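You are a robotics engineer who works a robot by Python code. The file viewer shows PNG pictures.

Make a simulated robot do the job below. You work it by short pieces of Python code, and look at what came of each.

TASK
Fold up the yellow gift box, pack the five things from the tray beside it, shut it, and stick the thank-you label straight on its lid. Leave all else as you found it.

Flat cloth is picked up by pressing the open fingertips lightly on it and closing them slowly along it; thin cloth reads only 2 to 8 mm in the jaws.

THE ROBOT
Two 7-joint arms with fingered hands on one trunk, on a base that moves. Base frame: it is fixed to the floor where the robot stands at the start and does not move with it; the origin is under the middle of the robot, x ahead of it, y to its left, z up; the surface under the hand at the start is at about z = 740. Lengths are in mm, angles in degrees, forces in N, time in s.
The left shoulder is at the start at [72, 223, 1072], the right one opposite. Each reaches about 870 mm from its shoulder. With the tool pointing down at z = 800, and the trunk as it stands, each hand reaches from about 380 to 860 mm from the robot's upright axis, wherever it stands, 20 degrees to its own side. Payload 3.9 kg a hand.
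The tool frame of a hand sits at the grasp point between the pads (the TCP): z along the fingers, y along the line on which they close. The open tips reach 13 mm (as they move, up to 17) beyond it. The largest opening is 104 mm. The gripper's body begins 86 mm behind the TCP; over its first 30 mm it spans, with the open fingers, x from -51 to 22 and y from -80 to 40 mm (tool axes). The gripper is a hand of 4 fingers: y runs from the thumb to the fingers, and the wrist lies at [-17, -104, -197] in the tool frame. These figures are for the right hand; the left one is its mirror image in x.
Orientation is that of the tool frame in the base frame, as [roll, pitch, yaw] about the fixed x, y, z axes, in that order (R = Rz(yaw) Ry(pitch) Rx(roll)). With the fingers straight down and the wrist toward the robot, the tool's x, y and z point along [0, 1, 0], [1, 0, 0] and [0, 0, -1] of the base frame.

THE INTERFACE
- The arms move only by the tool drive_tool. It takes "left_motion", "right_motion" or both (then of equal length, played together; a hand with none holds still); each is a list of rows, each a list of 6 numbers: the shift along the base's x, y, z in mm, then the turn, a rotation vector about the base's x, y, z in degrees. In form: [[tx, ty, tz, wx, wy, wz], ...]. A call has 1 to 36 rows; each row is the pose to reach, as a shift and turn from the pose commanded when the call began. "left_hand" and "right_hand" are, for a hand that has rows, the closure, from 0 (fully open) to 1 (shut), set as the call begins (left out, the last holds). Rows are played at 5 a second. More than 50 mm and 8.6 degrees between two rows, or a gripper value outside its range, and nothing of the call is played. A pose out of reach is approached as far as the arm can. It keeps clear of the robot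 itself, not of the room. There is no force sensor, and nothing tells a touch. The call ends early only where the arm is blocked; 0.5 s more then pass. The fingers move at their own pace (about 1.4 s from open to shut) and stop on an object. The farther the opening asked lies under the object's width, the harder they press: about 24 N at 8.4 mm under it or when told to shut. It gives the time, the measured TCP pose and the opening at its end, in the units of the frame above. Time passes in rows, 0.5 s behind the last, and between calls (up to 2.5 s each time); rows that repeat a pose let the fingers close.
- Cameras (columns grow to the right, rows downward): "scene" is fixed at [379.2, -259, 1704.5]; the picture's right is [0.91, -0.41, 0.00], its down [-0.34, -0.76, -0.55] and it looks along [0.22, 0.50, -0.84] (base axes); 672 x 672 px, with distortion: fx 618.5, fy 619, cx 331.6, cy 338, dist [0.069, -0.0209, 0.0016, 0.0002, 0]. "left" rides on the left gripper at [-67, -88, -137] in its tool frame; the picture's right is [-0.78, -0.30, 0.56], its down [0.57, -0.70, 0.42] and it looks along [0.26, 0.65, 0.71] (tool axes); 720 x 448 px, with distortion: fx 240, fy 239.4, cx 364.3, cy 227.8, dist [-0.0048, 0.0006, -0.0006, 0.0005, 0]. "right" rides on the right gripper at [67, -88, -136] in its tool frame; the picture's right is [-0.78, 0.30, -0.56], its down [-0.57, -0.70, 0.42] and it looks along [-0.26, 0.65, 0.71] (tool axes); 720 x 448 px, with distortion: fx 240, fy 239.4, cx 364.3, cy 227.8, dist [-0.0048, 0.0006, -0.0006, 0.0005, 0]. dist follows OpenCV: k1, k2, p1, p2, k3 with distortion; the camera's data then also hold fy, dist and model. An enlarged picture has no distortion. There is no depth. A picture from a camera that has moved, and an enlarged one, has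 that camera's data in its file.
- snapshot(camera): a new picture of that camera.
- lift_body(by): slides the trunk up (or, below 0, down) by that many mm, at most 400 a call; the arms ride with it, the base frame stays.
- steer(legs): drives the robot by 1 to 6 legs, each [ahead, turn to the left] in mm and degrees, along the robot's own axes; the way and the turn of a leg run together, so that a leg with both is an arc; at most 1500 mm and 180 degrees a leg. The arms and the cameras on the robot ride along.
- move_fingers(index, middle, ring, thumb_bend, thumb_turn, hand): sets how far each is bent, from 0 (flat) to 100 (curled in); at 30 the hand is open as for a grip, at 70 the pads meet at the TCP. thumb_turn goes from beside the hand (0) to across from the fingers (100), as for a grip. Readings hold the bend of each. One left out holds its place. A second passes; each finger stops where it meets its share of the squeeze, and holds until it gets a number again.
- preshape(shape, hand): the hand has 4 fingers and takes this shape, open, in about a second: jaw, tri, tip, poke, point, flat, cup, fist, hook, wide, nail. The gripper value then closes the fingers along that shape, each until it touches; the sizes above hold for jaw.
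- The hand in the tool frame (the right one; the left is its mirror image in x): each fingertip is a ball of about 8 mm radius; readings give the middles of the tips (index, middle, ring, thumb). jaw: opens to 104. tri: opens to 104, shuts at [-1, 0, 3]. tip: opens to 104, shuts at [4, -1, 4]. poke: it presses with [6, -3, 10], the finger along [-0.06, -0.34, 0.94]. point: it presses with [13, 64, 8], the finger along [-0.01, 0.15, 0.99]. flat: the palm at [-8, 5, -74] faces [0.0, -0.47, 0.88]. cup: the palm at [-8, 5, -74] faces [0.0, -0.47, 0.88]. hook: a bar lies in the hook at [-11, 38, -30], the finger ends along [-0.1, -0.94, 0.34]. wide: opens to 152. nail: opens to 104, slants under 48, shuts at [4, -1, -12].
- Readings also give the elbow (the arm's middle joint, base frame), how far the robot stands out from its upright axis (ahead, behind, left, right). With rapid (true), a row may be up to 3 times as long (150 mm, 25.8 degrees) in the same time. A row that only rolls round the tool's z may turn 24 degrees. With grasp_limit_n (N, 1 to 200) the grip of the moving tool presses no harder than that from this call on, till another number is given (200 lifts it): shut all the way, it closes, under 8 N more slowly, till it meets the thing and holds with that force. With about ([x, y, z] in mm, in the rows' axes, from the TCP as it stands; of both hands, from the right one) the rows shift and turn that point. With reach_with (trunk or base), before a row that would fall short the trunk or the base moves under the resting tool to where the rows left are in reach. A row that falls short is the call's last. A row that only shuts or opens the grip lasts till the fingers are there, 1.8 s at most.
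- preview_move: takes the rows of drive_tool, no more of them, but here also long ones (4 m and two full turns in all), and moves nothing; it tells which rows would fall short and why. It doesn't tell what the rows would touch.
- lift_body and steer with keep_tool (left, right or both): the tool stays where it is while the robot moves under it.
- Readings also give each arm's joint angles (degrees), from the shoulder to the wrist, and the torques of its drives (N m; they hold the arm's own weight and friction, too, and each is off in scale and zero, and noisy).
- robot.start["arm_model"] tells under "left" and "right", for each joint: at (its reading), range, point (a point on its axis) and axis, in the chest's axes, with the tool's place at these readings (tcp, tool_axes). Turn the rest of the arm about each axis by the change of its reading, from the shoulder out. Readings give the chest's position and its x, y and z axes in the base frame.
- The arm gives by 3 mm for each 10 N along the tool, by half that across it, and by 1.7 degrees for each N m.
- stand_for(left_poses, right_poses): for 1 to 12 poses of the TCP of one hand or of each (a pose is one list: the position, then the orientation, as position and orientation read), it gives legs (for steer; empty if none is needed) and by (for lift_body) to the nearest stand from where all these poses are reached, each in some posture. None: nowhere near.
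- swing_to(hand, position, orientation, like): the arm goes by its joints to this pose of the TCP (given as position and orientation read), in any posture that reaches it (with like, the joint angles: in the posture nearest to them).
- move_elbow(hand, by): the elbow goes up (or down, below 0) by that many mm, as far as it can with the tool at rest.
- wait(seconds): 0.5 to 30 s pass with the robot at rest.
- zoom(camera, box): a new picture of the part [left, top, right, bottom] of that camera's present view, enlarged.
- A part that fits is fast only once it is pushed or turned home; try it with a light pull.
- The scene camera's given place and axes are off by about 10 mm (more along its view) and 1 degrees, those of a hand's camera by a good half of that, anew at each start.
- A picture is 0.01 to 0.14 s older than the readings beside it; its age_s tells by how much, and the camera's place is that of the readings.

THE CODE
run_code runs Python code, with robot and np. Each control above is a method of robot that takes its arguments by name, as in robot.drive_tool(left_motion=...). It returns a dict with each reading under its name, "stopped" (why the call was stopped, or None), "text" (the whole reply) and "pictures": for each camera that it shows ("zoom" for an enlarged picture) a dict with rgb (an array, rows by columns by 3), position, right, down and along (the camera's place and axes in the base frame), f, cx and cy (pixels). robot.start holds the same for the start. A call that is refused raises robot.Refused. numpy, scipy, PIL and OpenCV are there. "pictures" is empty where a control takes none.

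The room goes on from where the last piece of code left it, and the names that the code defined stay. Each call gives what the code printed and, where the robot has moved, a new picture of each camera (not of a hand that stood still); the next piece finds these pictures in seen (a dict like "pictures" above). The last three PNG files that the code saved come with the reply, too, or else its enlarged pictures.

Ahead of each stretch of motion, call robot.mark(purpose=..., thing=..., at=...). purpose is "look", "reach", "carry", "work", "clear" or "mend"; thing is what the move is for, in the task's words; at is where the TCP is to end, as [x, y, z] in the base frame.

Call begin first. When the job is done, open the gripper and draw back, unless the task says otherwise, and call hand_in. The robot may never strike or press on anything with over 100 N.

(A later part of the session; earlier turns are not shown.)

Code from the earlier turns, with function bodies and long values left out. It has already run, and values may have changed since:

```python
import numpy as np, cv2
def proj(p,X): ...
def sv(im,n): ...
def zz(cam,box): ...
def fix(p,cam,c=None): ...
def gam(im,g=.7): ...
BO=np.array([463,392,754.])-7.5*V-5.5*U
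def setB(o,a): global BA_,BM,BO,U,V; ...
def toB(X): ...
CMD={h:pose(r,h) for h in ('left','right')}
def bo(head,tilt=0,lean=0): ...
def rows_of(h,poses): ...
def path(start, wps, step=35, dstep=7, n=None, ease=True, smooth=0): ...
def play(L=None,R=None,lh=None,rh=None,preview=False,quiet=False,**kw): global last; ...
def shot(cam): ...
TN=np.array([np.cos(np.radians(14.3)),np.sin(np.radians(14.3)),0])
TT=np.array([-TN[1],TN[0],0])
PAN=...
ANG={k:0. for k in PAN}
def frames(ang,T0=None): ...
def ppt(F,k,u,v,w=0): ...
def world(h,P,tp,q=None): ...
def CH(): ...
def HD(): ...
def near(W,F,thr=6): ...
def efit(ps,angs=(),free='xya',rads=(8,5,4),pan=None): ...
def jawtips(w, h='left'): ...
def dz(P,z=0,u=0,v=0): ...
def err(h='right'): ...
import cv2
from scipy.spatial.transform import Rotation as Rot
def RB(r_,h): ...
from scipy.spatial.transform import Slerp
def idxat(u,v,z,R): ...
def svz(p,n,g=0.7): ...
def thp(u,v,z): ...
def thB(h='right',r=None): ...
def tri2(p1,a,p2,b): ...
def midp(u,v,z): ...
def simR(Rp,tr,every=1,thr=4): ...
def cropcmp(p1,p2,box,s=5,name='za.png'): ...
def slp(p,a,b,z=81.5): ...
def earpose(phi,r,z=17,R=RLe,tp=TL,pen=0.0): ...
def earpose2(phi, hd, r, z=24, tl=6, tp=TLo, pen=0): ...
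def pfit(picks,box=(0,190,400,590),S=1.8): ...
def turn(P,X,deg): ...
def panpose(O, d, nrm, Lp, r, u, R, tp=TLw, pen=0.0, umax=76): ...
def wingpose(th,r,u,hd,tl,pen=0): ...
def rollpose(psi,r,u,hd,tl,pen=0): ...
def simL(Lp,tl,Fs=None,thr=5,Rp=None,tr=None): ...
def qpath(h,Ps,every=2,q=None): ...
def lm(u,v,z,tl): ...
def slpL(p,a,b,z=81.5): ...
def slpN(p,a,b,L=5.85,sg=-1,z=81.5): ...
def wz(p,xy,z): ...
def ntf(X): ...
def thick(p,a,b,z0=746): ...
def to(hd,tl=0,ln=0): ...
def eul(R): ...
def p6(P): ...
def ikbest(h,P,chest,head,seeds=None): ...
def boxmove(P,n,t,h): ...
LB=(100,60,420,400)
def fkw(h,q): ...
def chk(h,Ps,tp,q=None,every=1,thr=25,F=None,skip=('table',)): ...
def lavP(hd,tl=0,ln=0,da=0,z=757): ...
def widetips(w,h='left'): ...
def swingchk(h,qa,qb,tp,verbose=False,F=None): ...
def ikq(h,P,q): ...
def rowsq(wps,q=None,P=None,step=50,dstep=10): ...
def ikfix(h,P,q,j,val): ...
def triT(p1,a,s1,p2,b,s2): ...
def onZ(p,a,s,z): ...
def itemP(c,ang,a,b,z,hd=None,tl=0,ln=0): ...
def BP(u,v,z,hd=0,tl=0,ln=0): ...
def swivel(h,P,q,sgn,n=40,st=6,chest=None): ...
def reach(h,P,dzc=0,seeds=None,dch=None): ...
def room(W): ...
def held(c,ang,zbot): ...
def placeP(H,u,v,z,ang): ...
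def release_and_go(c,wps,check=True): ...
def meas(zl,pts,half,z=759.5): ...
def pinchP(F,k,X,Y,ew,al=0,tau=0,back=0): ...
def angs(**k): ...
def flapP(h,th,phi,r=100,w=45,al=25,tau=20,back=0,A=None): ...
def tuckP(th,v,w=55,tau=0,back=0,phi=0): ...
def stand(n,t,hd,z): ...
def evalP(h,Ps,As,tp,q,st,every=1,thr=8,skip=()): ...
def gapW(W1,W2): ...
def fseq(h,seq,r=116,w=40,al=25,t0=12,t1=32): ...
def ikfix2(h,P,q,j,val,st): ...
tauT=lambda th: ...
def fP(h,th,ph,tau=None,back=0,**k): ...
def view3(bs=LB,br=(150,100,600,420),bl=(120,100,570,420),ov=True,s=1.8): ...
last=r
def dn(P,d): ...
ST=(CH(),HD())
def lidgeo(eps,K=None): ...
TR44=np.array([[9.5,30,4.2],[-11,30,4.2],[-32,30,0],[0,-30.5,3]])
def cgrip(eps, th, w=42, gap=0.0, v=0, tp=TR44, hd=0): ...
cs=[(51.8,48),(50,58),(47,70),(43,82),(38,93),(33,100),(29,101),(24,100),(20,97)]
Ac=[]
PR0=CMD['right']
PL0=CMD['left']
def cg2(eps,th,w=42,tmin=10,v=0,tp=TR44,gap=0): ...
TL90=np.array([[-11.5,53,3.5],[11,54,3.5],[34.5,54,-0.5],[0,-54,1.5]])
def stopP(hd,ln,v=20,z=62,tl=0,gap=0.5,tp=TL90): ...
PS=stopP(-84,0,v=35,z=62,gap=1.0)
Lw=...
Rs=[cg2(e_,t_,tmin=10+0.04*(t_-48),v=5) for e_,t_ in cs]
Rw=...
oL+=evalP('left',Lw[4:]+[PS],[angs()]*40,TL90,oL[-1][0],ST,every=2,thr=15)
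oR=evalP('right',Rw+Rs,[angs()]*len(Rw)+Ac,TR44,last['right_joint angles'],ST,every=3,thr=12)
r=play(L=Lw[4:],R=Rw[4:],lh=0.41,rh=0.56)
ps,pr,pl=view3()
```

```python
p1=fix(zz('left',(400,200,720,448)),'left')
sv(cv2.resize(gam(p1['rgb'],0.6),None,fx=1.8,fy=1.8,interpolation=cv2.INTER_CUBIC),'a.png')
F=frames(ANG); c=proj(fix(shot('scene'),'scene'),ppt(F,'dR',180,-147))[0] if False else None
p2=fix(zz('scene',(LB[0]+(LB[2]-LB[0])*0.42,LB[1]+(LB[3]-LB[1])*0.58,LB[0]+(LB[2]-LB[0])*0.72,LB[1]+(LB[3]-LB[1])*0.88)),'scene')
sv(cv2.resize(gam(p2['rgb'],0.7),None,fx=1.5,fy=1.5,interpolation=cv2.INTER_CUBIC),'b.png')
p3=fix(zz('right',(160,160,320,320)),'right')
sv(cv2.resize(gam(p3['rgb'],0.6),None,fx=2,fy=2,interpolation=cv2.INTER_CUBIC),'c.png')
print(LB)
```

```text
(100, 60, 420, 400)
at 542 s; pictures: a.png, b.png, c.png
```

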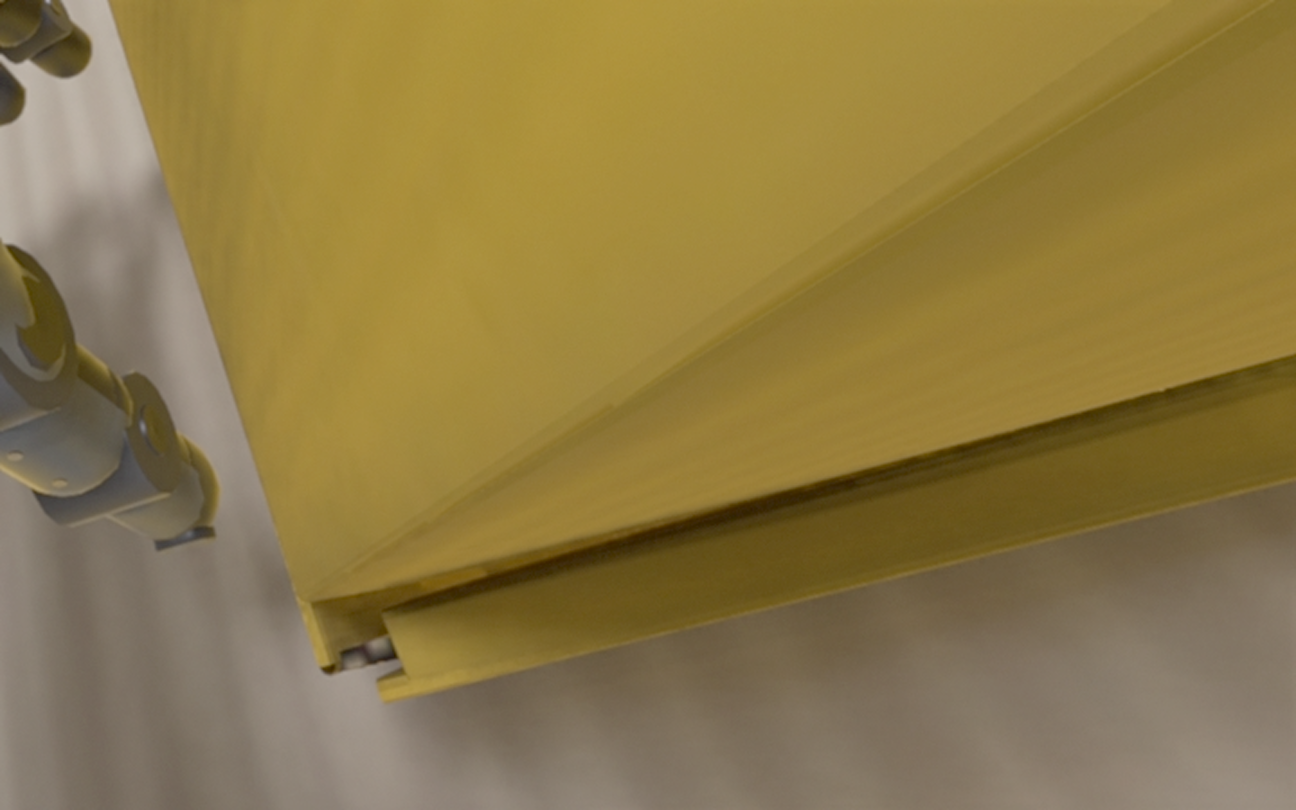

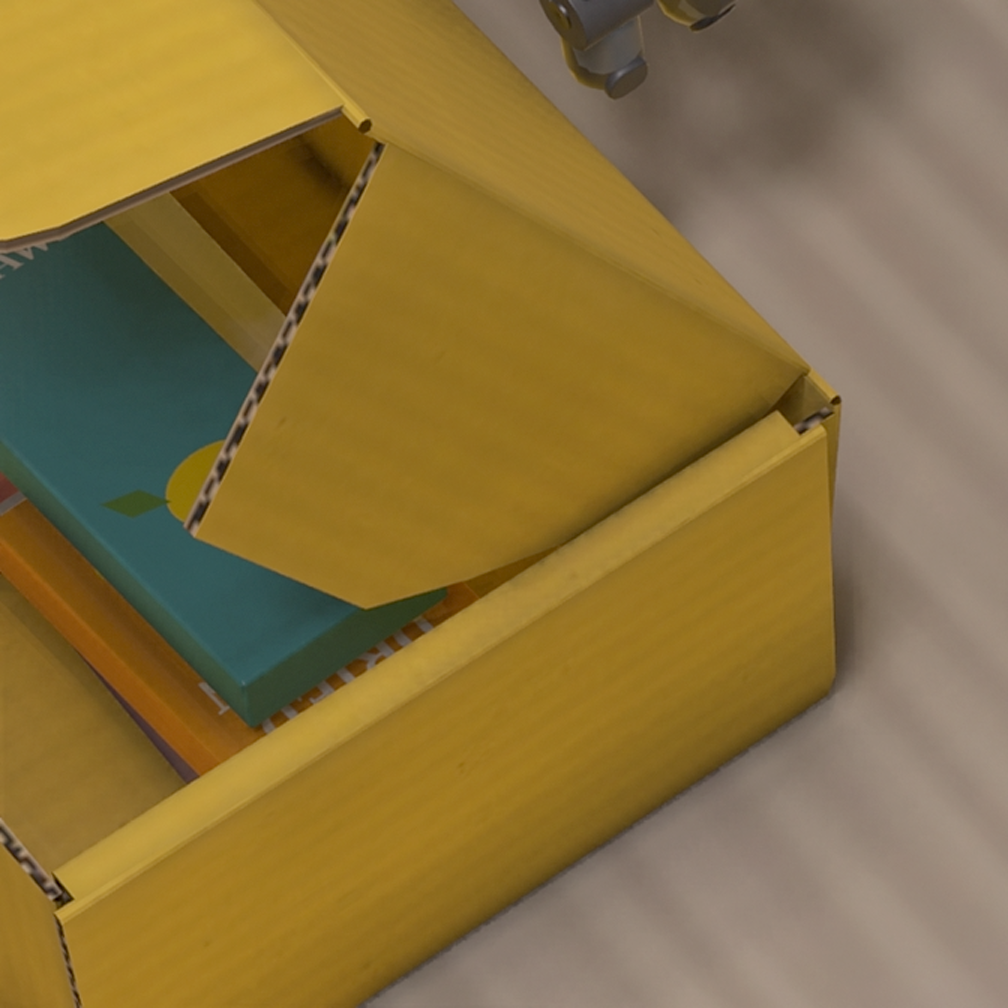

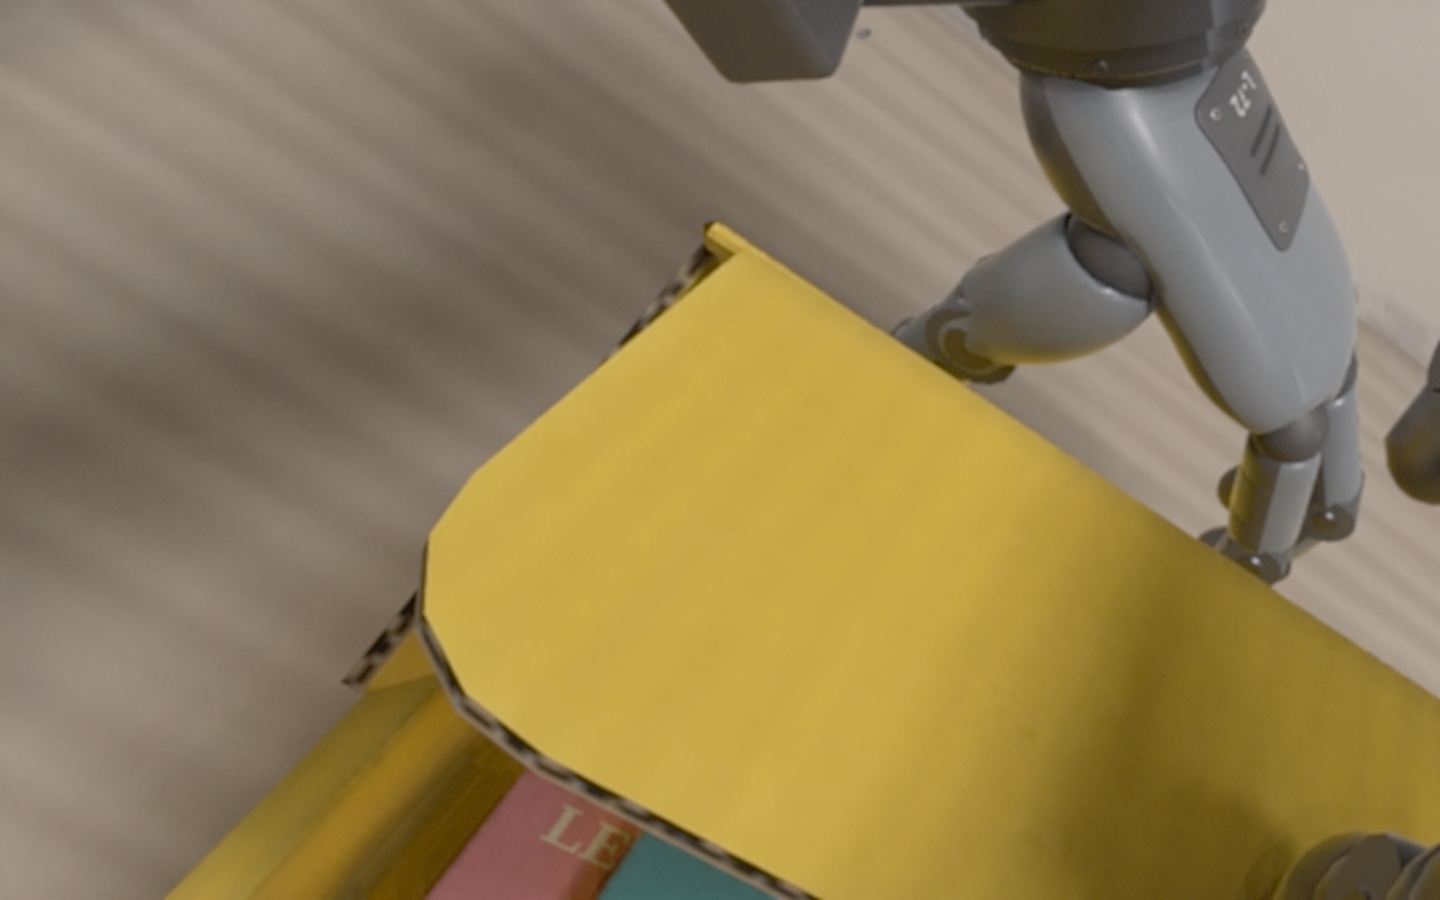

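```python
F=frames(ANG)
P0=CMD['right']; print(toB(P0[0]).round(1), near(world('right',P0,TR44),F,30))
cs=[(58,48),(55,53),(51,60),(47,70),(43,82),(38,93),(33,100),(29,101),(24,100),(20,97)]
Rs=[];As=[]
for e,th in cs:
    P=cg2(e,th,w=42,tmin=10,v=5); _,s,tl=cgrip(e,th,42,0,5)
    A=angs(lid=180-ANG['K']-e,tuck=th); Fk=frames(A)
    tip=toB(ppt(Fk,'tuck',389,0,0)); cr=toB(ppt(Fk,'tuck',314,0,0))
    print(e,th,toB(P[0]).round(1),'s',round(s),'tl',round(tl),'tip',tip[[0,2]].round(0),'crease',cr[[0,2]].round(0),'thumb',toB(P[0]+P[1]@TR44[3])[[0,2]].round(0),'mid',toB(P[0]+P[1]@TR44[1])[[0,2]].round(0))
    Rs.append(P);As.append(A)
o=evalP('right',Rs,As,TR44,last['right_joint angles'],(CH(),HD()))
PS=stopP(-84,0,v=35,z=62); print(toB(PS[0]), thB(CMD['left']) if False else '')
print(np.degrees(Rot.from_matrix(PS[1]@CMD['left'][1].T).magnitude()), toB(CMD['left'][0]))
WL=world('left',PS,TL90,last['left_joint angles'])
for (q,W),A in zip(o,As): print(gapW(W,WL), sorted(near(WL,frames(A),15).items(),key=lambda x:x[1])[:4])
```

```text
[-20.2   5.  241. ] {'lid/idxT': 21.6, 'lid/midT': 21.6, 'lid/ringT': 25.6, 'tuck/idxT': 21.2, 'tuck/midT': 21.2, 'tuck/ringT': 25.2, 'tuck/thM': 13.4, 'tuck/thT': 1.5}
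58 48 [ -5.6   5.  237.2] s 14 tl -22 tip [-69. 224.] crease [  4. 211.] thumb [-35. 229.] mid [ 25. 238.]
55 53 [-14.4   5.  227.1] s 14 tl -15 tip [-77. 209.] crease [ -2. 207.] thumb [-44. 219.] mid [ 16. 228.]
51 60 [-24.5   5.  212.4] s 14 tl -6 tip [-85. 189.] crease [-11. 200.] thumb [-54. 204.] mid [  6. 213.]
47 70 [-32.2   5.  194.8] s 15 tl 4 tip [-88. 164.] crease [-19. 193.] thumb [-62. 187.] mid [ -2. 196.]
43 82 [-37.1   5.  178.2] s 17 tl 15 tip [-85. 139.] crease [-27. 186.] thumb [-66. 167.] mid [ -7. 182.]
38 93 [-41.4   5.  162.4] s 21 tl 24 tip [-78. 114.] crease [-35. 176.] thumb [-68. 147.] mid [-12. 171.]
33 100 [-44.5   5.  148.1] s 25 tl 31 tip [-72.  96.] crease [-43. 165.] thumb [-69. 130.] mid [-17. 160.]
29 101 [-48.3   5.  138.5] s 26 tl 35 tip [-72.  84.] crease [-49. 155.] thumb [-72. 119.] mid [-21. 152.]
24 100 [-53.4   5.  126.9] s 25 tl 40 tip [-73.  71.] crease [-55. 143.] thumb [-75. 105.] mid [-28. 143.]
20 97 [-58.2   5.  117.9] s 23 tl 43 tip [-76.  60.] crease [-59. 133.] thumb [-78.  95.] mid [-33. 135.]
r 0 [46, 14, -59, 102, 2, -93, 71] e0 [('tuck/thT', 0.7)]
r 1 [44, 14, -60, 103, 1, -93, 72] e0 [('tuck/thT', 0.7)]
r 2 [42, 15, -62, 104, -1, -93, 73] e0 [('tuck/thT', 0.7)]
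r 3 [41, 15, -63, 104, -2, -92, 75] e0 [('tuck/thT', 0.7), ('lid/idxT', 4.5), ('lid/midT', 4.5), ('lid/ringT', 6.8)]
r 4 [39, 17, -68, 103, -9, -88, 79] e0 [('tuck/thT', 0.7), ('lid/idxT', 0.8), ('lid/midT', 0.8), ('lid/ringT', 3.0)]
r 5 [37, 19, -74, 101, -21, -85, 87] e0 [('tuck/thT', 0.7), ('lid/idxT', 0.8), ('lid/midT', 0.8), ('lid/ringT', 2.8)]
r 6 [36, 19, -79, 98, -30, -83, 93] e0 [('tuck/thT', 0.7), ('lid/idxT', 0.8), ('lid/midT', 0.8), ('lid/ringT', 2.7)]
r 7 [36, 19, -81, 96, -35, -83, 97] e0 [('tuck/thT', 0.7), ('lid/idxT', 0.8), ('lid/midT', 0.8), ('lid/ringT', 2.7)]
r 8 [35, 19, -85, 92, -41, -83, 102] e0 [('tuck/thT', 0.7), ('lid/idxT', 0.8), ('lid/midT', 0.8), ('lid/ringT', 2.7)]
r 9 [35, 18, -87, 89, -46, -84, 106] e0 [('tuck/thT', 0.7), ('lid/idxT', 0.8), ('lid/midT', 0.8), ('lid/ringT', 2.7)]
[109.06  35.    62.  ] 
0.014060924400721458 [110.92  35.02  70.  ]
(26, 'cam', 'elbow') [('lid/cam', 1.0), ('dL/cam', 2.7), ('K/thM', 4.8), ('lid/thM', 4.9)]
(26, 'cam', 'elbow') [('K/thM', 4.8), ('lid/thM', 4.9), ('K/idxM', 5.6), ('K/thT', 5.8)]
(28, 'cam', 'elbow') [('K/thM', 4.8), ('lid/thM', 5.0), ('K/idxM', 5.6), ('K/thT', 5.8)]
(33, 'cam', 'elbow') [('K/thM', 4.8), ('lid/thM', 5.0), ('K/idxM', 5.6), ('K/thT', 5.8)]
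(47, 'cam', 'elbow') [('K/thM', 4.8), ('lid/thM', 5.1), ('K/idxM', 5.6), ('K/thT', 5.8)]
(76, 'cam', 'elbow') [('K/thM', 4.8), ('lid/thM', 5.1), ('K/idxM', 5.6), ('K/thT', 5.8)]
(90, 'idxM', 'cam') [('K/thM', 4.8), ('lid/thM', 5.2), ('K/idxM', 5.6), ('K/thT', 5.8)]
(94, 'idxM', 'cam') [('K/thM', 4.8), ('lid/thM', 5.3), ('K/idxM', 5.6), ('K/thT', 5.8)]
(101, 'idxM', 'cam') [('K/thM', 4.8), ('lid/thM', 5.4), ('K/idxM', 5.6), ('K/thT', 5.8)]
(108, 'idxM', 'cam') [('K/thM', 4.8), ('lid/thM', 5.4), ('K/idxM', 5.6), ('K/thT', 5.8)]
at 542 s; pictures: none, as the robot has not moved
```

```python
from scipy.optimize import brentq
H=toB(ppt(frames(ANG),'lid',160,0,0))[[0,2]]; print(H)
def geo(e,th):
    e_=np.radians(e); a=np.radians(e-th)
    C=H+154*np.array([-np.cos(e_),np.sin(e_)]); d=np.array([-np.cos(a),np.sin(a)]); n=np.array([np.sin(a),np.cos(a)])
    return C,d,n   # n = outer normal
def thfor(e,T,r=10.5):
    C,_,_=geo(e,0); D=T-C; L=np.linalg.norm(D)
    if L<r+1: return None,0
    a=np.degrees(np.arctan2(D[1],-D[0]))-np.degrees(np.arcsin(r/L)); return e-a,np.sqrt(L*L-r*r)
def sim(Ts,mu=0.35,kr=1.0,fl=10,e0=58.2,erest=62,th0=48,Y=52):
    e=e0; out=[]; w0=thfor(e,Ts[0])[1]
    for T in Ts:
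        es=np.arange(-2,70,0.1); best=None
        R=[]
        for x in es:
            th,w=thfor(x,T)
            if th is None: R.append((1e9,0,0)); continue
            dth=max(th-th0,0); Mt=min(dth,Y); Et=0.5*Mt**2+Y*max(dth-Y,0)
            dl=erest-x; El=kr*(0.5*min(abs(dl),Y)**2+Y*max(abs(dl)-Y,0))
            R.append((Et+El+fl*(1+(58-e)/20)*abs(x-e),th,w))
        R=np.array(R); thp,wp=(out[-1][1],out[-1][2]) if out else (th0,w0)
        Fn=min(max(thp-th0,0.5),Y)/max(wp,5)
        E=R[:,0]+mu*Fn*np.abs(R[:,2]-wp)*57.3
        i=int(np.argmin(np.abs(es-e)))
        while True:
            j=i-1 if i>0 and E[i-1]<E[i] else (i+1 if i<len(es)-1 and E[i+1]<E[i] else i)
            if j==i: break
            i=j
        e=es[i]; th=max(R[i,1],th0); C,d,n=geo(e,th); out.append((e,th,R[i,2],*(C+75*d)))
    return np.array(out)
def dens(W,st=1.5):
    W=np.array(W,float); s=np.r_[0,np.cumsum(np.linalg.norm(np.diff(W,axis=0),axis=1))]; t=np.arange(0,s[-1]+st,st); return np.c_[np.interp(t,s,W[:,0]),np.interp(t,s,W[:,1])]
W1=[toB(P[0]+P[1]@TR44[3])[[0,2]] for P in Rs]
Ts=dens(W1)
for mu,kr,fl in [(0.35,1,0),(0.35,1,4),(0.35,1,10),(0.7,1,4)]:
    o=sim(Ts,mu,kr,fl); print(mu,kr,fl)
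    for i in range(0,len(Ts),10): print('  ',Ts[i].round(0),o[i].round(0))
```

```text
[86.04 80.69]
0.35 1 0
   [-35. 229.] [ 58.  49.  42. -69. 224.]
   [-45. 217.] [ 54.  51.  41. -80. 209.]
   [-53. 205.] [ 49.  53.  38. -89. 192.]
   [-60. 192.] [ 44.  55.  33. -99. 173.]
   [-64. 177.] [  38.   56.   26. -107.  152.]
   [-66. 162.] [  31.   55.   18. -115.  130.]
   [-68. 148.] [  24.   52.    9. -121.  107.]
   [-69. 133.] [  20.   48.    0. -125.   99.]
   [-72. 118.] [ 32. 102.  50. -70.  91.]
   [-76. 103.] [ 27. 101.  51. -72.  77.]
0.35 1 4
   [-35. 229.] [ 58.  49.  42. -69. 224.]
   [-45. 217.] [ 54.  53.  41. -79. 208.]
   [-53. 205.] [ 50.  55.  39. -88. 191.]
   [-60. 192.] [ 45.  59.  35. -96. 172.]
   [-64. 177.] [  39.   61.   29. -103.  150.]
   [-66. 162.] [  32.   59.   19. -112.  127.]
   [-68. 148.] [  24.   53.    9. -120.  106.]
   [-69. 133.] [  20.   48.    0. -125.   99.]
   [-72. 118.] [ 26. 100.  35. -73.  76.]
   [-76. 103.] [ 21.  99.  36. -74.  63.]
0.35 1 10
   [-35. 229.] [ 58.  49.  42. -69. 224.]
   [-45. 217.] [ 55.  55.  43. -77. 207.]
   [-53. 205.] [ 51.  60.  42. -84. 190.]
   [-60. 192.] [ 48.  67.  41. -88. 171.]
   [-64. 177.] [ 44.  75.  40. -89. 150.]
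   [-66. 162.] [ 41.  84.  40. -85. 131.]
   [-68. 148.] [ 37.  92.  39. -80. 112.]
   [-69. 133.] [ 33.  99.  40. -74.  96.]
   [-72. 118.] [ 28. 101.  40. -72.  82.]
   [-76. 103.] [ 23.  99.  41. -73.  68.]
0.7 1 4
   [-35. 229.] [ 58.  49.  42. -69. 224.]
   [-45. 217.] [ 55.  54.  42. -78. 207.]
   [-53. 205.] [ 51.  59.  41. -85. 190.]
   [-60. 192.] [ 48.  66.  41. -89. 171.]
   [-64. 177.] [ 44.  75.  40. -89. 150.]
   [-66. 162.] [ 41.  84.  39. -85. 131.]
   [-68. 148.] [ 37.  92.  39. -80. 112.]
   [-69. 133.] [ 33.  99.  39. -74.  96.]
   [-72. 118.] [ 28. 101.  39. -72.  81.]
   [-76. 103.] [ 23.  99.  41. -73.  67.]
at 542 s; pictures: none, as the robot has not moved
```

```python
ES=np.arange(-2,70,0.05); CS=H+154*np.c_[-np.cos(np.radians(ES)),np.sin(np.radians(ES))]
def sim2(Ts,mu=0.35,kr=1.0,fl=0,erest=62,th0=48,Y=52,Fs=None,e0=58.2):
    i=int(np.argmin(abs(ES-e0))); out=[]; thp=th0; wp=None; r=10.5
    for k,T in enumerate(Ts):
        D=T-CS; L=np.maximum(np.linalg.norm(D,axis=1),r+.1); th=ES-(np.degrees(np.arctan2(D[:,1],-D[:,0]))-np.degrees(np.arcsin(r/L))); w=np.sqrt(L*L-r*r)
        if wp is None: wp=w[i]
        dth=np.maximum(th-th0,0); dl=np.abs(erest-ES); e=ES[i]
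        E=0.5*np.minimum(dth,Y)**2+Y*np.maximum(dth-Y,0)+kr*(0.5*np.minimum(dl,Y)**2+Y*np.maximum(dl-Y,0))+fl*(1+(58-e)/20)*np.abs(ES-e)
        if e==ES[int(np.argmin(abs(ES-e0)))] or True: E=E+kr*max(erest-e0-fl,0)*(ES>e0)*(ES-e0)*2
        E=E+mu*min(max(thp-th0,0.5),Y)/max(wp,5)*np.abs(w-wp)*57.3
        im=len(ES)-1
        if Fs is not None:
            Df=Fs[k]-H; Lf=np.linalg.norm(Df)
            if Lf<158: im=int(np.clip((np.degrees(np.arctan2(Df[1],-Df[0])-np.arcsin(r/Lf))+2)/0.05,1,im))
        i=min(i,im)
        while i>0 and E[i-1]<E[i]: i-=1
        while i<im and E[i+1]<E[i]: i+=1
        thp=max(th[i],th0); wp=w[i]; C,d,n=geo(ES[i],thp); out.append((ES[i],thp,wp,*(C+75*d)))
    return np.array(out)
def rep(W,cases,ev=12,Fs=None):
    Ts=dens(W); O=[sim2(Ts,*c,Fs=Fs) for c in cases]
    print('cases',cases)
    for i in list(range(0,len(Ts),ev))+[len(Ts)-1]: print(Ts[i].round(0),' | '.join('e%2.0f t%3.0f w%2.0f (%4.0f,%3.0f)'%tuple(o[i]) for o in O))
cases=[(0.2,1,0),(0.35,0.7,0),(0.35,1,0),(0.35,1,6),(0.8,1,4)]
rep([(-58,233),(-80,205),(-93,178),(-92,162),(-80,152),(-66,143),(-66,132),(-72,112),(-75,100)],cases,8)
```

```text
cases [(0.2, 1, 0), (0.35, 0.7, 0), (0.35, 1, 0), (0.35, 1, 6), (0.8, 1, 4)]
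[-58. 233.] e58 t 48 w66 ( -69,224) | e58 t 48 w66 ( -69,224) | e58 t 48 w66 ( -69,224) | e58 t 48 w66 ( -69,224) | e58 t 48 w66 ( -69,224)
[-65. 224.] e56 t 51 w66 ( -76,214) | e55 t 50 w65 ( -76,214) | e56 t 51 w66 ( -76,214) | e56 t 53 w67 ( -74,214) | e56 t 52 w66 ( -75,214)
[-73. 214.] e52 t 52 w65 ( -83,204) | e52 t 51 w65 ( -83,204) | e53 t 52 w65 ( -83,204) | e53 t 54 w67 ( -81,204) | e53 t 53 w66 ( -81,204)
[-80. 205.] e49 t 53 w66 ( -89,194) | e49 t 51 w65 ( -90,194) | e49 t 52 w66 ( -89,194) | e50 t 55 w68 ( -87,194) | e50 t 54 w67 ( -88,194)
[-85. 194.] e47 t 55 w65 ( -93,182) | e46 t 54 w64 ( -95,182) | e47 t 56 w65 ( -93,182) | e48 t 58 w68 ( -91,182) | e48 t 57 w67 ( -92,182)
[-91. 183.] e44 t 57 w65 ( -98,171) | e43 t 55 w63 (-100,170) | e44 t 57 w65 ( -98,171) | e45 t 60 w68 ( -95,171) | e45 t 59 w67 ( -96,171)
[-93. 172.] e41 t 59 w62 (-102,157) | e40 t 57 w60 (-104,157) | e42 t 61 w64 ( -99,158) | e43 t 65 w68 ( -96,159) | e43 t 64 w67 ( -97,159)
[-90. 160.] e37 t 61 w53 (-106,142) | e36 t 58 w51 (-109,141) | e38 t 65 w57 (-102,143) | e43 t 73 w66 ( -92,147) | e43 t 73 w66 ( -92,147)
[-81. 153.] e31 t 60 w34 (-112,124) | e30 t 57 w33 (-114,124) | e34 t 68 w40 (-104,125) | e43 t 83 w62 ( -84,136) | e44 t 85 w66 ( -81,139)
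[-71. 146.] e24 t 53 w13 (-120,107) | e24 t 51 w13 (-121,108) | e24 t 54 w13 (-120,106) | e43 t 95 w60 ( -72,128) | e46 t 97 w66 ( -68,132)
[-66. 137.] e19 t 51 w 1 (-123, 90) | e19 t 50 w 1 (-124, 90) | e19 t 51 w 1 (-123, 90) | e42 t103 w60 ( -64,118) | e44 t104 w66 ( -62,124)
[-68. 125.] e15 t 50 w 1 (-124, 76) | e15 t 49 w 1 (-125, 77) | e15 t 50 w 1 (-124, 76) | e38 t105 w60 ( -64,107) | e40 t106 w65 ( -62,112)
[-71. 114.] e10 t 51 w 1 (-122, 59) | e10 t 50 w 1 (-123, 60) | e10 t 51 w 1 (-122, 59) | e34 t105 w59 ( -67, 96) | e36 t105 w65 ( -65,101)
[-74. 102.] e 6 t 51 w 1 (-120, 43) | e 6 t 50 w 1 (-121, 44) | e 6 t 51 w 1 (-120, 43) | e29 t104 w59 ( -69, 84) | e32 t104 w65 ( -67, 90)
[-75. 100.] e 5 t 52 w 1 (-119, 40) | e 5 t 50 w 1 (-120, 41) | e 5 t 52 w 1 (-119, 40) | e29 t103 w59 ( -69, 82) | e31 t104 w65 ( -68, 88)
at 542 s; pictures: none, as the robot has not moved
```

```python
def Tof(e,th,w): C,d,n=geo(e,th); return C+w*d+10.5*n
cases=[(0.2,1,0),(0.35,0.7,0),(0.35,1,0),(0.35,1,6),(0.35,1.4,10),(0.8,1,4)]
for pl_ in ([(58,48,60),(47,55,60),(39,65,60),(36,76,60),(35,88,60),(34,100,58)],[(58,48,58),(46,55,58),(37,64,58),(34,75,58),(33,88,58),(33,100,56)]):
    W=[Tof(*a) for a in pl_]; rep(W,cases,9)
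```

```text
cases [(0.2, 1, 0), (0.35, 0.7, 0), (0.35, 1, 0), (0.35, 1, 6), (0.35, 1.4, 10), (0.8, 1, 4)]
[-53. 232.] e58 t 49 w60 ( -69,224) | e58 t 49 w60 ( -69,224) | e58 t 49 w60 ( -69,224) | e58 t 49 w60 ( -69,224) | e58 t 49 w60 ( -69,224) | e58 t 49 w60 ( -69,224)
[-61. 221.] e55 t 51 w59 ( -77,212) | e55 t 50 w59 ( -78,212) | e55 t 51 w59 ( -77,212) | e56 t 54 w61 ( -75,211) | e57 t 55 w62 ( -74,211) | e56 t 53 w61 ( -76,211)
[-69. 210.] e51 t 52 w59 ( -85,199) | e51 t 52 w58 ( -86,200) | e52 t 53 w59 ( -85,199) | e53 t 56 w61 ( -82,199) | e53 t 58 w62 ( -81,199) | e52 t 55 w61 ( -83,199)
[-77. 199.] e48 t 53 w59 ( -92,187) | e47 t 52 w58 ( -93,188) | e48 t 53 w59 ( -92,187) | e49 t 57 w61 ( -89,187) | e50 t 59 w63 ( -87,187) | e49 t 56 w61 ( -90,187)
[-83. 187.] e45 t 56 w58 ( -97,174) | e44 t 55 w57 ( -99,174) | e45 t 57 w59 ( -97,174) | e46 t 60 w61 ( -94,174) | e47 t 63 w64 ( -91,174) | e46 t 59 w61 ( -94,174)
[-87. 175.] e41 t 58 w56 (-102,159) | e40 t 56 w55 (-104,159) | e42 t 60 w58 (-100,159) | e43 t 63 w61 ( -97,160) | e45 t 66 w64 ( -93,161) | e43 t 63 w60 ( -97,160)
[-92. 162.] e37 t 60 w56 (-105,145) | e36 t 58 w54 (-108,144) | e38 t 63 w58 (-103,145) | e40 t 66 w61 (-100,146) | e41 t 69 w64 ( -96,148) | e39 t 65 w60 (-101,146)
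[-92. 149.] e33 t 63 w50 (-108,127) | e32 t 60 w47 (-111,126) | e36 t 70 w57 (-101,130) | e38 t 73 w61 ( -97,132) | e39 t 75 w65 ( -94,134) | e37 t 72 w60 ( -98,131)
[-89. 136.] e27 t 65 w40 (-110,106) | e26 t 60 w37 (-114,105) | e35 t 79 w57 ( -94,115) | e36 t 81 w60 ( -92,118) | e38 t 83 w65 ( -88,121) | e36 t 81 w60 ( -92,118)
[-82. 124.] e18 t 58 w19 (-118, 80) | e18 t 55 w18 (-120, 82) | e34 t 91 w56 ( -83,103) | e35 t 92 w60 ( -81,107) | e37 t 94 w65 ( -78,111) | e35 t 92 w60 ( -81,106)
[-75. 118.] e12 t 50 w 5 (-124, 67) | e12 t 49 w 5 (-125, 68) | e33 t100 w56 ( -73, 97) | e35 t100 w60 ( -71,101) | e37 t101 w65 ( -69,105) | e35 t100 w60 ( -71,100)
cases [(0.2, 1, 0), (0.35, 0.7, 0), (0.35, 1, 0), (0.35, 1, 6), (0.35, 1.4, 10), (0.8, 1, 4)]
[-51. 232.] e58 t 49 w58 ( -69,224) | e58 t 49 w58 ( -69,224) | e58 t 49 w58 ( -69,224) | e58 t 49 w58 ( -69,224) | e58 t 49 w58 ( -69,224) | e58 t 49 w58 ( -69,224)
[-59. 221.] e55 t 51 w57 ( -77,212) | e55 t 50 w57 ( -78,212) | e55 t 51 w57 ( -77,212) | e56 t 54 w59 ( -75,211) | e56 t 55 w60 ( -74,211) | e56 t 53 w59 ( -76,211)
[-67. 210.] e51 t 53 w56 ( -85,199) | e51 t 52 w56 ( -86,199) | e51 t 53 w57 ( -85,199) | e53 t 56 w59 ( -82,199) | e53 t 57 w60 ( -81,198) | e52 t 55 w58 ( -83,199)
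[-75. 199.] e48 t 53 w56 ( -92,187) | e47 t 52 w56 ( -94,187) | e48 t 53 w56 ( -92,187) | e49 t 56 w59 ( -90,187) | e50 t 58 w60 ( -88,187) | e49 t 56 w58 ( -90,187)
[-82. 188.] e44 t 56 w57 ( -98,174) | e44 t 54 w55 ( -99,174) | e44 t 55 w57 ( -98,174) | e46 t 58 w59 ( -95,174) | e47 t 62 w62 ( -92,174) | e45 t 58 w58 ( -96,174)
[-86. 175.] e41 t 58 w56 (-102,159) | e40 t 56 w54 (-104,159) | e41 t 59 w56 (-101,159) | e43 t 62 w59 ( -98,160) | e44 t 65 w62 ( -94,161) | e42 t 61 w58 ( -99,160)
[-91. 162.] e37 t 60 w55 (-106,145) | e36 t 58 w53 (-108,145) | e38 t 61 w56 (-104,145) | e39 t 64 w59 (-101,146) | e41 t 68 w63 ( -97,147) | e39 t 64 w58 (-102,146)
[-93. 149.] e34 t 63 w52 (-107,129) | e32 t 60 w50 (-111,128) | e35 t 66 w56 (-104,130) | e36 t 69 w59 (-101,132) | e38 t 72 w63 ( -97,134) | e36 t 69 w58 (-102,131)
[-92. 136.] e29 t 66 w46 (-109,110) | e27 t 62 w42 (-113,109) | e33 t 74 w55 (-100,115) | e34 t 76 w59 ( -97,117) | e36 t 79 w63 ( -93,120) | e34 t 76 w58 ( -97,117)
[-85. 124.] e21 t 63 w28 (-113, 84) | e19 t 59 w25 (-117, 84) | e32 t 86 w55 ( -89,101) | e33 t 87 w58 ( -87,104) | e35 t 89 w63 ( -84,108) | e33 t 87 w58 ( -87,104)
[-75. 117.] e12 t 50 w 4 (-123, 65) | e12 t 49 w 4 (-124, 66) | e33 t100 w55 ( -73, 94) | e34 t100 w58 ( -72, 97) | e36 t101 w63 ( -70,102) | e34 t100 w58 ( -72, 97)
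[-75. 117.] e12 t 50 w 4 (-123, 65) | e12 t 49 w 4 (-124, 66) | e33 t100 w55 ( -73, 94) | e34 t100 w58 ( -72, 97) | e36 t101 w63 ( -70,102) | e34 t100 w58 ( -72, 97)
at 542 s; pictures: none, as the robot has not moved
```

```python
TRo=jawtips(104,'right')
def thP(e,th,w,tl,v=5,gap=0,tp=TRo):
    C,d,n=geo(e,th); T=C+w*d+(10.5+gap)*n; R=bo(0,tl); return (BO+BM@np.array([T[0],v,T[1]])-R@tp[3],R)
pl_=[(58,48,62,10),(47,55,62,10),(39,65,62,12),(36,76,62,14),(35,88,62,14),(34,100,60,14),(30,101,55,11),(26,100,49,8)]
Rs=[thP(*a) for a in pl_]; As=[angs(lid=180-ANG['K']-a[0],tuck=a[1]) for a in pl_]
for a,P in zip(pl_,Rs): print(a,toB(P[0]).round(1),toB(P[0]+P[1]@TRo[3]).round(0),toB(P[0]+P[1]@TRo[1]).round(0))
o=evalP('right',Rs,As,TRo,last['right_joint angles'],(CH(),HD()),thr=14)
PS=BP(105,35,62,-84)
WL=world('left',PS,TL90,last['left_joint angles'])
for (q,W),A in zip(o,As): print(gapW(W,WL), sorted(near(WL,frames(A),15).items(),key=lambda x:x[1])[:4])
print(last['text'][:1500])
# contents' front edges from the right camera
sv(cv2.resize(pr['rgb'],None,fx=1.8,fy=1.8,interpolation=cv2.INTER_CUBIC),'b.png')
for nm,px,z in (('napL',(116,637),762),('napR',(332,727),762),('lemon',(377,680),782)):
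    nt=onZ(pr,px,1.8,z); print(nm,np.round([nt[0]-BO@TN,nt[1]-BO@TT]))
```

```text
(58, 48, 62, 10) [  4.1   5.  243.8] [-55.   5. 232.] [ 64.  -6. 250.]
(47, 55, 62, 10) [-22.9   5.  206.5] [-82.   5. 195.] [ 37.  -6. 213.]
(39, 65, 62, 12) [-35.5   5.  173.3] [-94.   5. 160.] [ 24.  -6. 182.]
(36, 76, 62, 14) [-34.8   5.  154.9] [-93.   5. 139.] [ 24.  -6. 166.]
(35, 88, 62, 14) [-27.8   5.  141.3] [-86.   5. 126.] [ 31.  -6. 152.]
(34, 100, 60, 14) [-17.7   5.  131.8] [-76.   5. 116.] [ 42.  -6. 142.]
(30, 101, 55, 11) [-16.5   5.  121.5] [-75.   5. 109.] [ 43.  -6. 129.]
(26, 100, 49, 8) [-16.7   5.  113.3] [-76.   5. 104.] [ 43.  -6. 118.]
r 0 [47, 14, -58, 101, 3, -93, 70] e0 [('tuck/thT', 0.7)]
r 1 [42, 15, -62, 103, -1, -92, 74] e0 [('tuck/thT', 0.7)]
r 2 [39, 16, -66, 102, -6, -89, 78] e0 [('tuck/thT', 0.7)]
r 3 [38, 17, -69, 100, -9, -86, 80] e0 [('tuck/thT', 0.7)]
r 4 [38, 16, -69, 98, -10, -83, 81] e0 [('tuck/thT', 0.7), ('tuck/thM', 12.4)]
r 5 [38, 16, -69, 95, -9, -81, 82] e0 [('tuck/thT', 0.7), ('tuck/thM', 8.7)]
r 6 [38, 15, -68, 93, -6, -81, 80] e0 [('tuck/thT', 0.7), ('tuck/thM', 6.2), ('lid/midT', 10.8), ('lid/idxT', 10.9)]
r 7 [39, 15, -67, 92, -3, -80, 79] e0 [('tuck/thT', 0.7), ('tuck/thM', 4.1), ('lid/midT', 4.8), ('lid/idxT', 5.1)]
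(28, 'cam', 'elbow') [('lid/cam', -2.0), ('dL/cam', -0.2), ('K/thM', 0.7), ('lid/thM', 0.9)]
(28, 'cam', 'elbow') [('K/thM', 0.7), ('lid/thM', 1.0), ('K/idxM', 1.6), ('K/thT', 1.7)]
(44, 'cam', 'elbow') [('K/thM', 0.7), ('lid/thM', 1.1), ('K/idxM', 1.6), ('K/thT', 1.7)]
(54, 'idxT', 'palm') [('K/thM', 0.7), ('lid/thM', 1.1), ('K/idxM', 1.6), ('K/thT', 1.7)]
(46, 'idxT', 'palm') [('K/thM', 0.7), ('lid/thM', 1.1), ('K/idxM', 1.6), ('K/thT', 1.7)]
(36, 'idxT', 'palm') [('K/thM', 0.7), ('lid/thM', 1.1), ('K/idxM', 1.6), ('K/thT', 1.7)]
(35, 'midM', 'idxP') [('K/thM', 0.7), ('lid/thM', 1.2), ('K/idxM', 1.6), ('K/thT', 1.7)]
(34, 'midM', 'idxP') [('K/thM', 0.7), ('lid/thM', 1.3), ('K/idxM', 1.6), ('K/thT', 1.7)]
time_s: 541.9
left_position: [625.5, 499.9, 812.5]
left_orientation: [-179.8, 0.0, 20.1]
left_width: 89.9
left_shape: wide
left_bend: [36.0, 36.0, 36.0, 34.0, 98.0]
left_fingertips: [[-12.0, 52.0, 3.6], [10.5, 51.8, 3.6], [33.8, 52.8, -0.1], [0.6, -53.5, 3.1]]
left_joint angles: [62.3, 21.6, -50.8, 34.2, 97.8, -66.0, -75.8]
left_joint torques: [21.02, 5.99, 4.53, 3.66, -0.06, 0.13, 0.08]
left_elbow: [272.5, 558.5, 1127.6]
right_position: [505.0, 439.9, 986.1]
right_orientation: [170.0, 0.1, 103.9]
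right_width: 45.6
right_shape: jaw
right_bend: [52.0, 52.0, 52.0, 52.0, 100.0]
right_fingertips: [[10.4, 30.5, 4.6], [-11.0, 30.9, 3.9], [-31.7, 31.5, 1.1], [0.1, -31.6, 2.6]]
right_joint angles: [45.1, 13.9, -58.9, 104.4, 1.6, -95.8, 71.6]
right_joint torques: [14.58, -0.68, 6.92, 6.21, -1.45, 0.29, 0.12]
right_elbow: [343.0, 65.8, 1037.5]
left joints allow a turn about the tool's z of: [0.0, -70.0]
right joints allow a turn about the tool's z of: [40.0, -250.0]
trunk travel left (down, up): [-679.0, 261.0]
robot x, y, heading: [-7.0, 227.2, 14.3]
stands out: [732.0, 235.0, 328.0, 304.0]
chest position: [-5.3, 224.7, 1226.4]
chest axes: [[0.9696, 0.2446, -0.0003], [-0.2446, 0.9696, 0.0], [0.0003, 0.0001, 1.0]]
napL [-54.  95.]
napR [-54.  -2.]
lemon [-35.  -7.]
at 542 s; pictures: b.png
```

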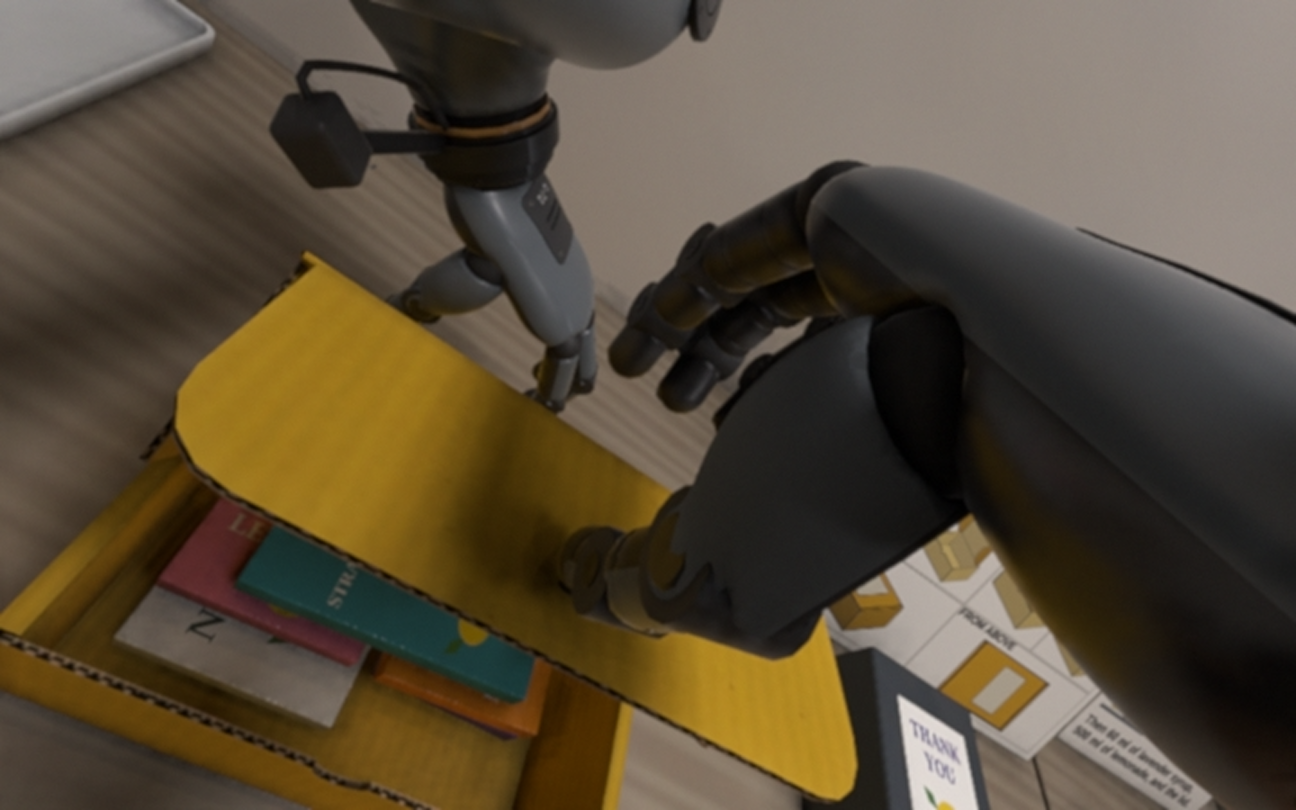

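```python
R0=thP(58,48,62,10,gap=3)
Rp=path(CMD['right'],[R0],n=5,ease=False)+path(R0,Rs[1:4],n=12,ease=False)
Lp=[CMD['left']]*7+path(CMD['left'],[PS],n=5,ease=False)
robot.mark(purpose='work',thing='tuck flap of the gift box lid',at=Rs[3][0].round().tolist())
r=play(L=Lp,R=Rp,rh=0.0)
ANG.update(lid=180-ANG['K']-36,tuck=76)
ps,pr,pl=view3(ov=False); efit([ps,pr,pl],angs=('K','lid','tuck')); ps,pr,pl=view3()
print('eps',180-ANG['K']-ANG['lid'],err('right'),err('left'))
```

```text
t=545.7 stopped=None base=[-7.0, 227.2, 14.3] chest=[-6.3, 224.9, 1225.5]
 left B[106.42  33.8   62.  ] w=89.9 bend=[36.0, 36.0, 36.0, 34.0, 98.0] q=[60, 24, -51, 39, 97, -65, -74] elbow=[265.9, 570.5, 1115.4]
 right B[-33.62   5.15 157.3 ] w=94.5 bend=[30.0, 30.0, 30.0, 37.0, 98.0] q=[38, 17, -68, 100, -9, -86, 80] elbow=[316.6, 42.5, 1011.0]
   left err [ 1.42 -1.2   0.  ] [ 0.21 -0.08 -0.03] tips [[99.9, -19.1, 58.2], [122.3, -16.6, 58.2], [145.5, -15.2, 62.0], [101.5, 87.1, 59.1]]
   right err [1.2  0.15 2.41] [-0.    0.3   0.17] tips [[24.4, 16.8, 167.8], [25.5, -5.4, 167.2], [24.4, -30.3, 172.1], [-88.6, 6.0, 143.4]]
n,t [616.3 295.3] head -0.0 zrp [0. 0. 0.] {'K': 84.5, 'lid': 57.2, 'tuck': 74.8} med res 0.46 {'base': 40, 'F': 37, 'K': 51, 'lid': 36, 'tuck': 22, 'eLF': 7, 'eRF': 6, 'eRB': 7, 'dR': 5, 'sL': 14, 'iL': 4, 'sR': 17, 'dL': 13, 'pL': 3}
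eps 38.25253216216175 (array([1.2 , 0.15, 2.41]), np.float64(0.3446473821710896)) (array([ 1.42, -1.2 ,  0.  ]), np.float64(0.22563329015028818))
at 548 s; pictures: scene, right, left, a.png, b.png, c.png
```

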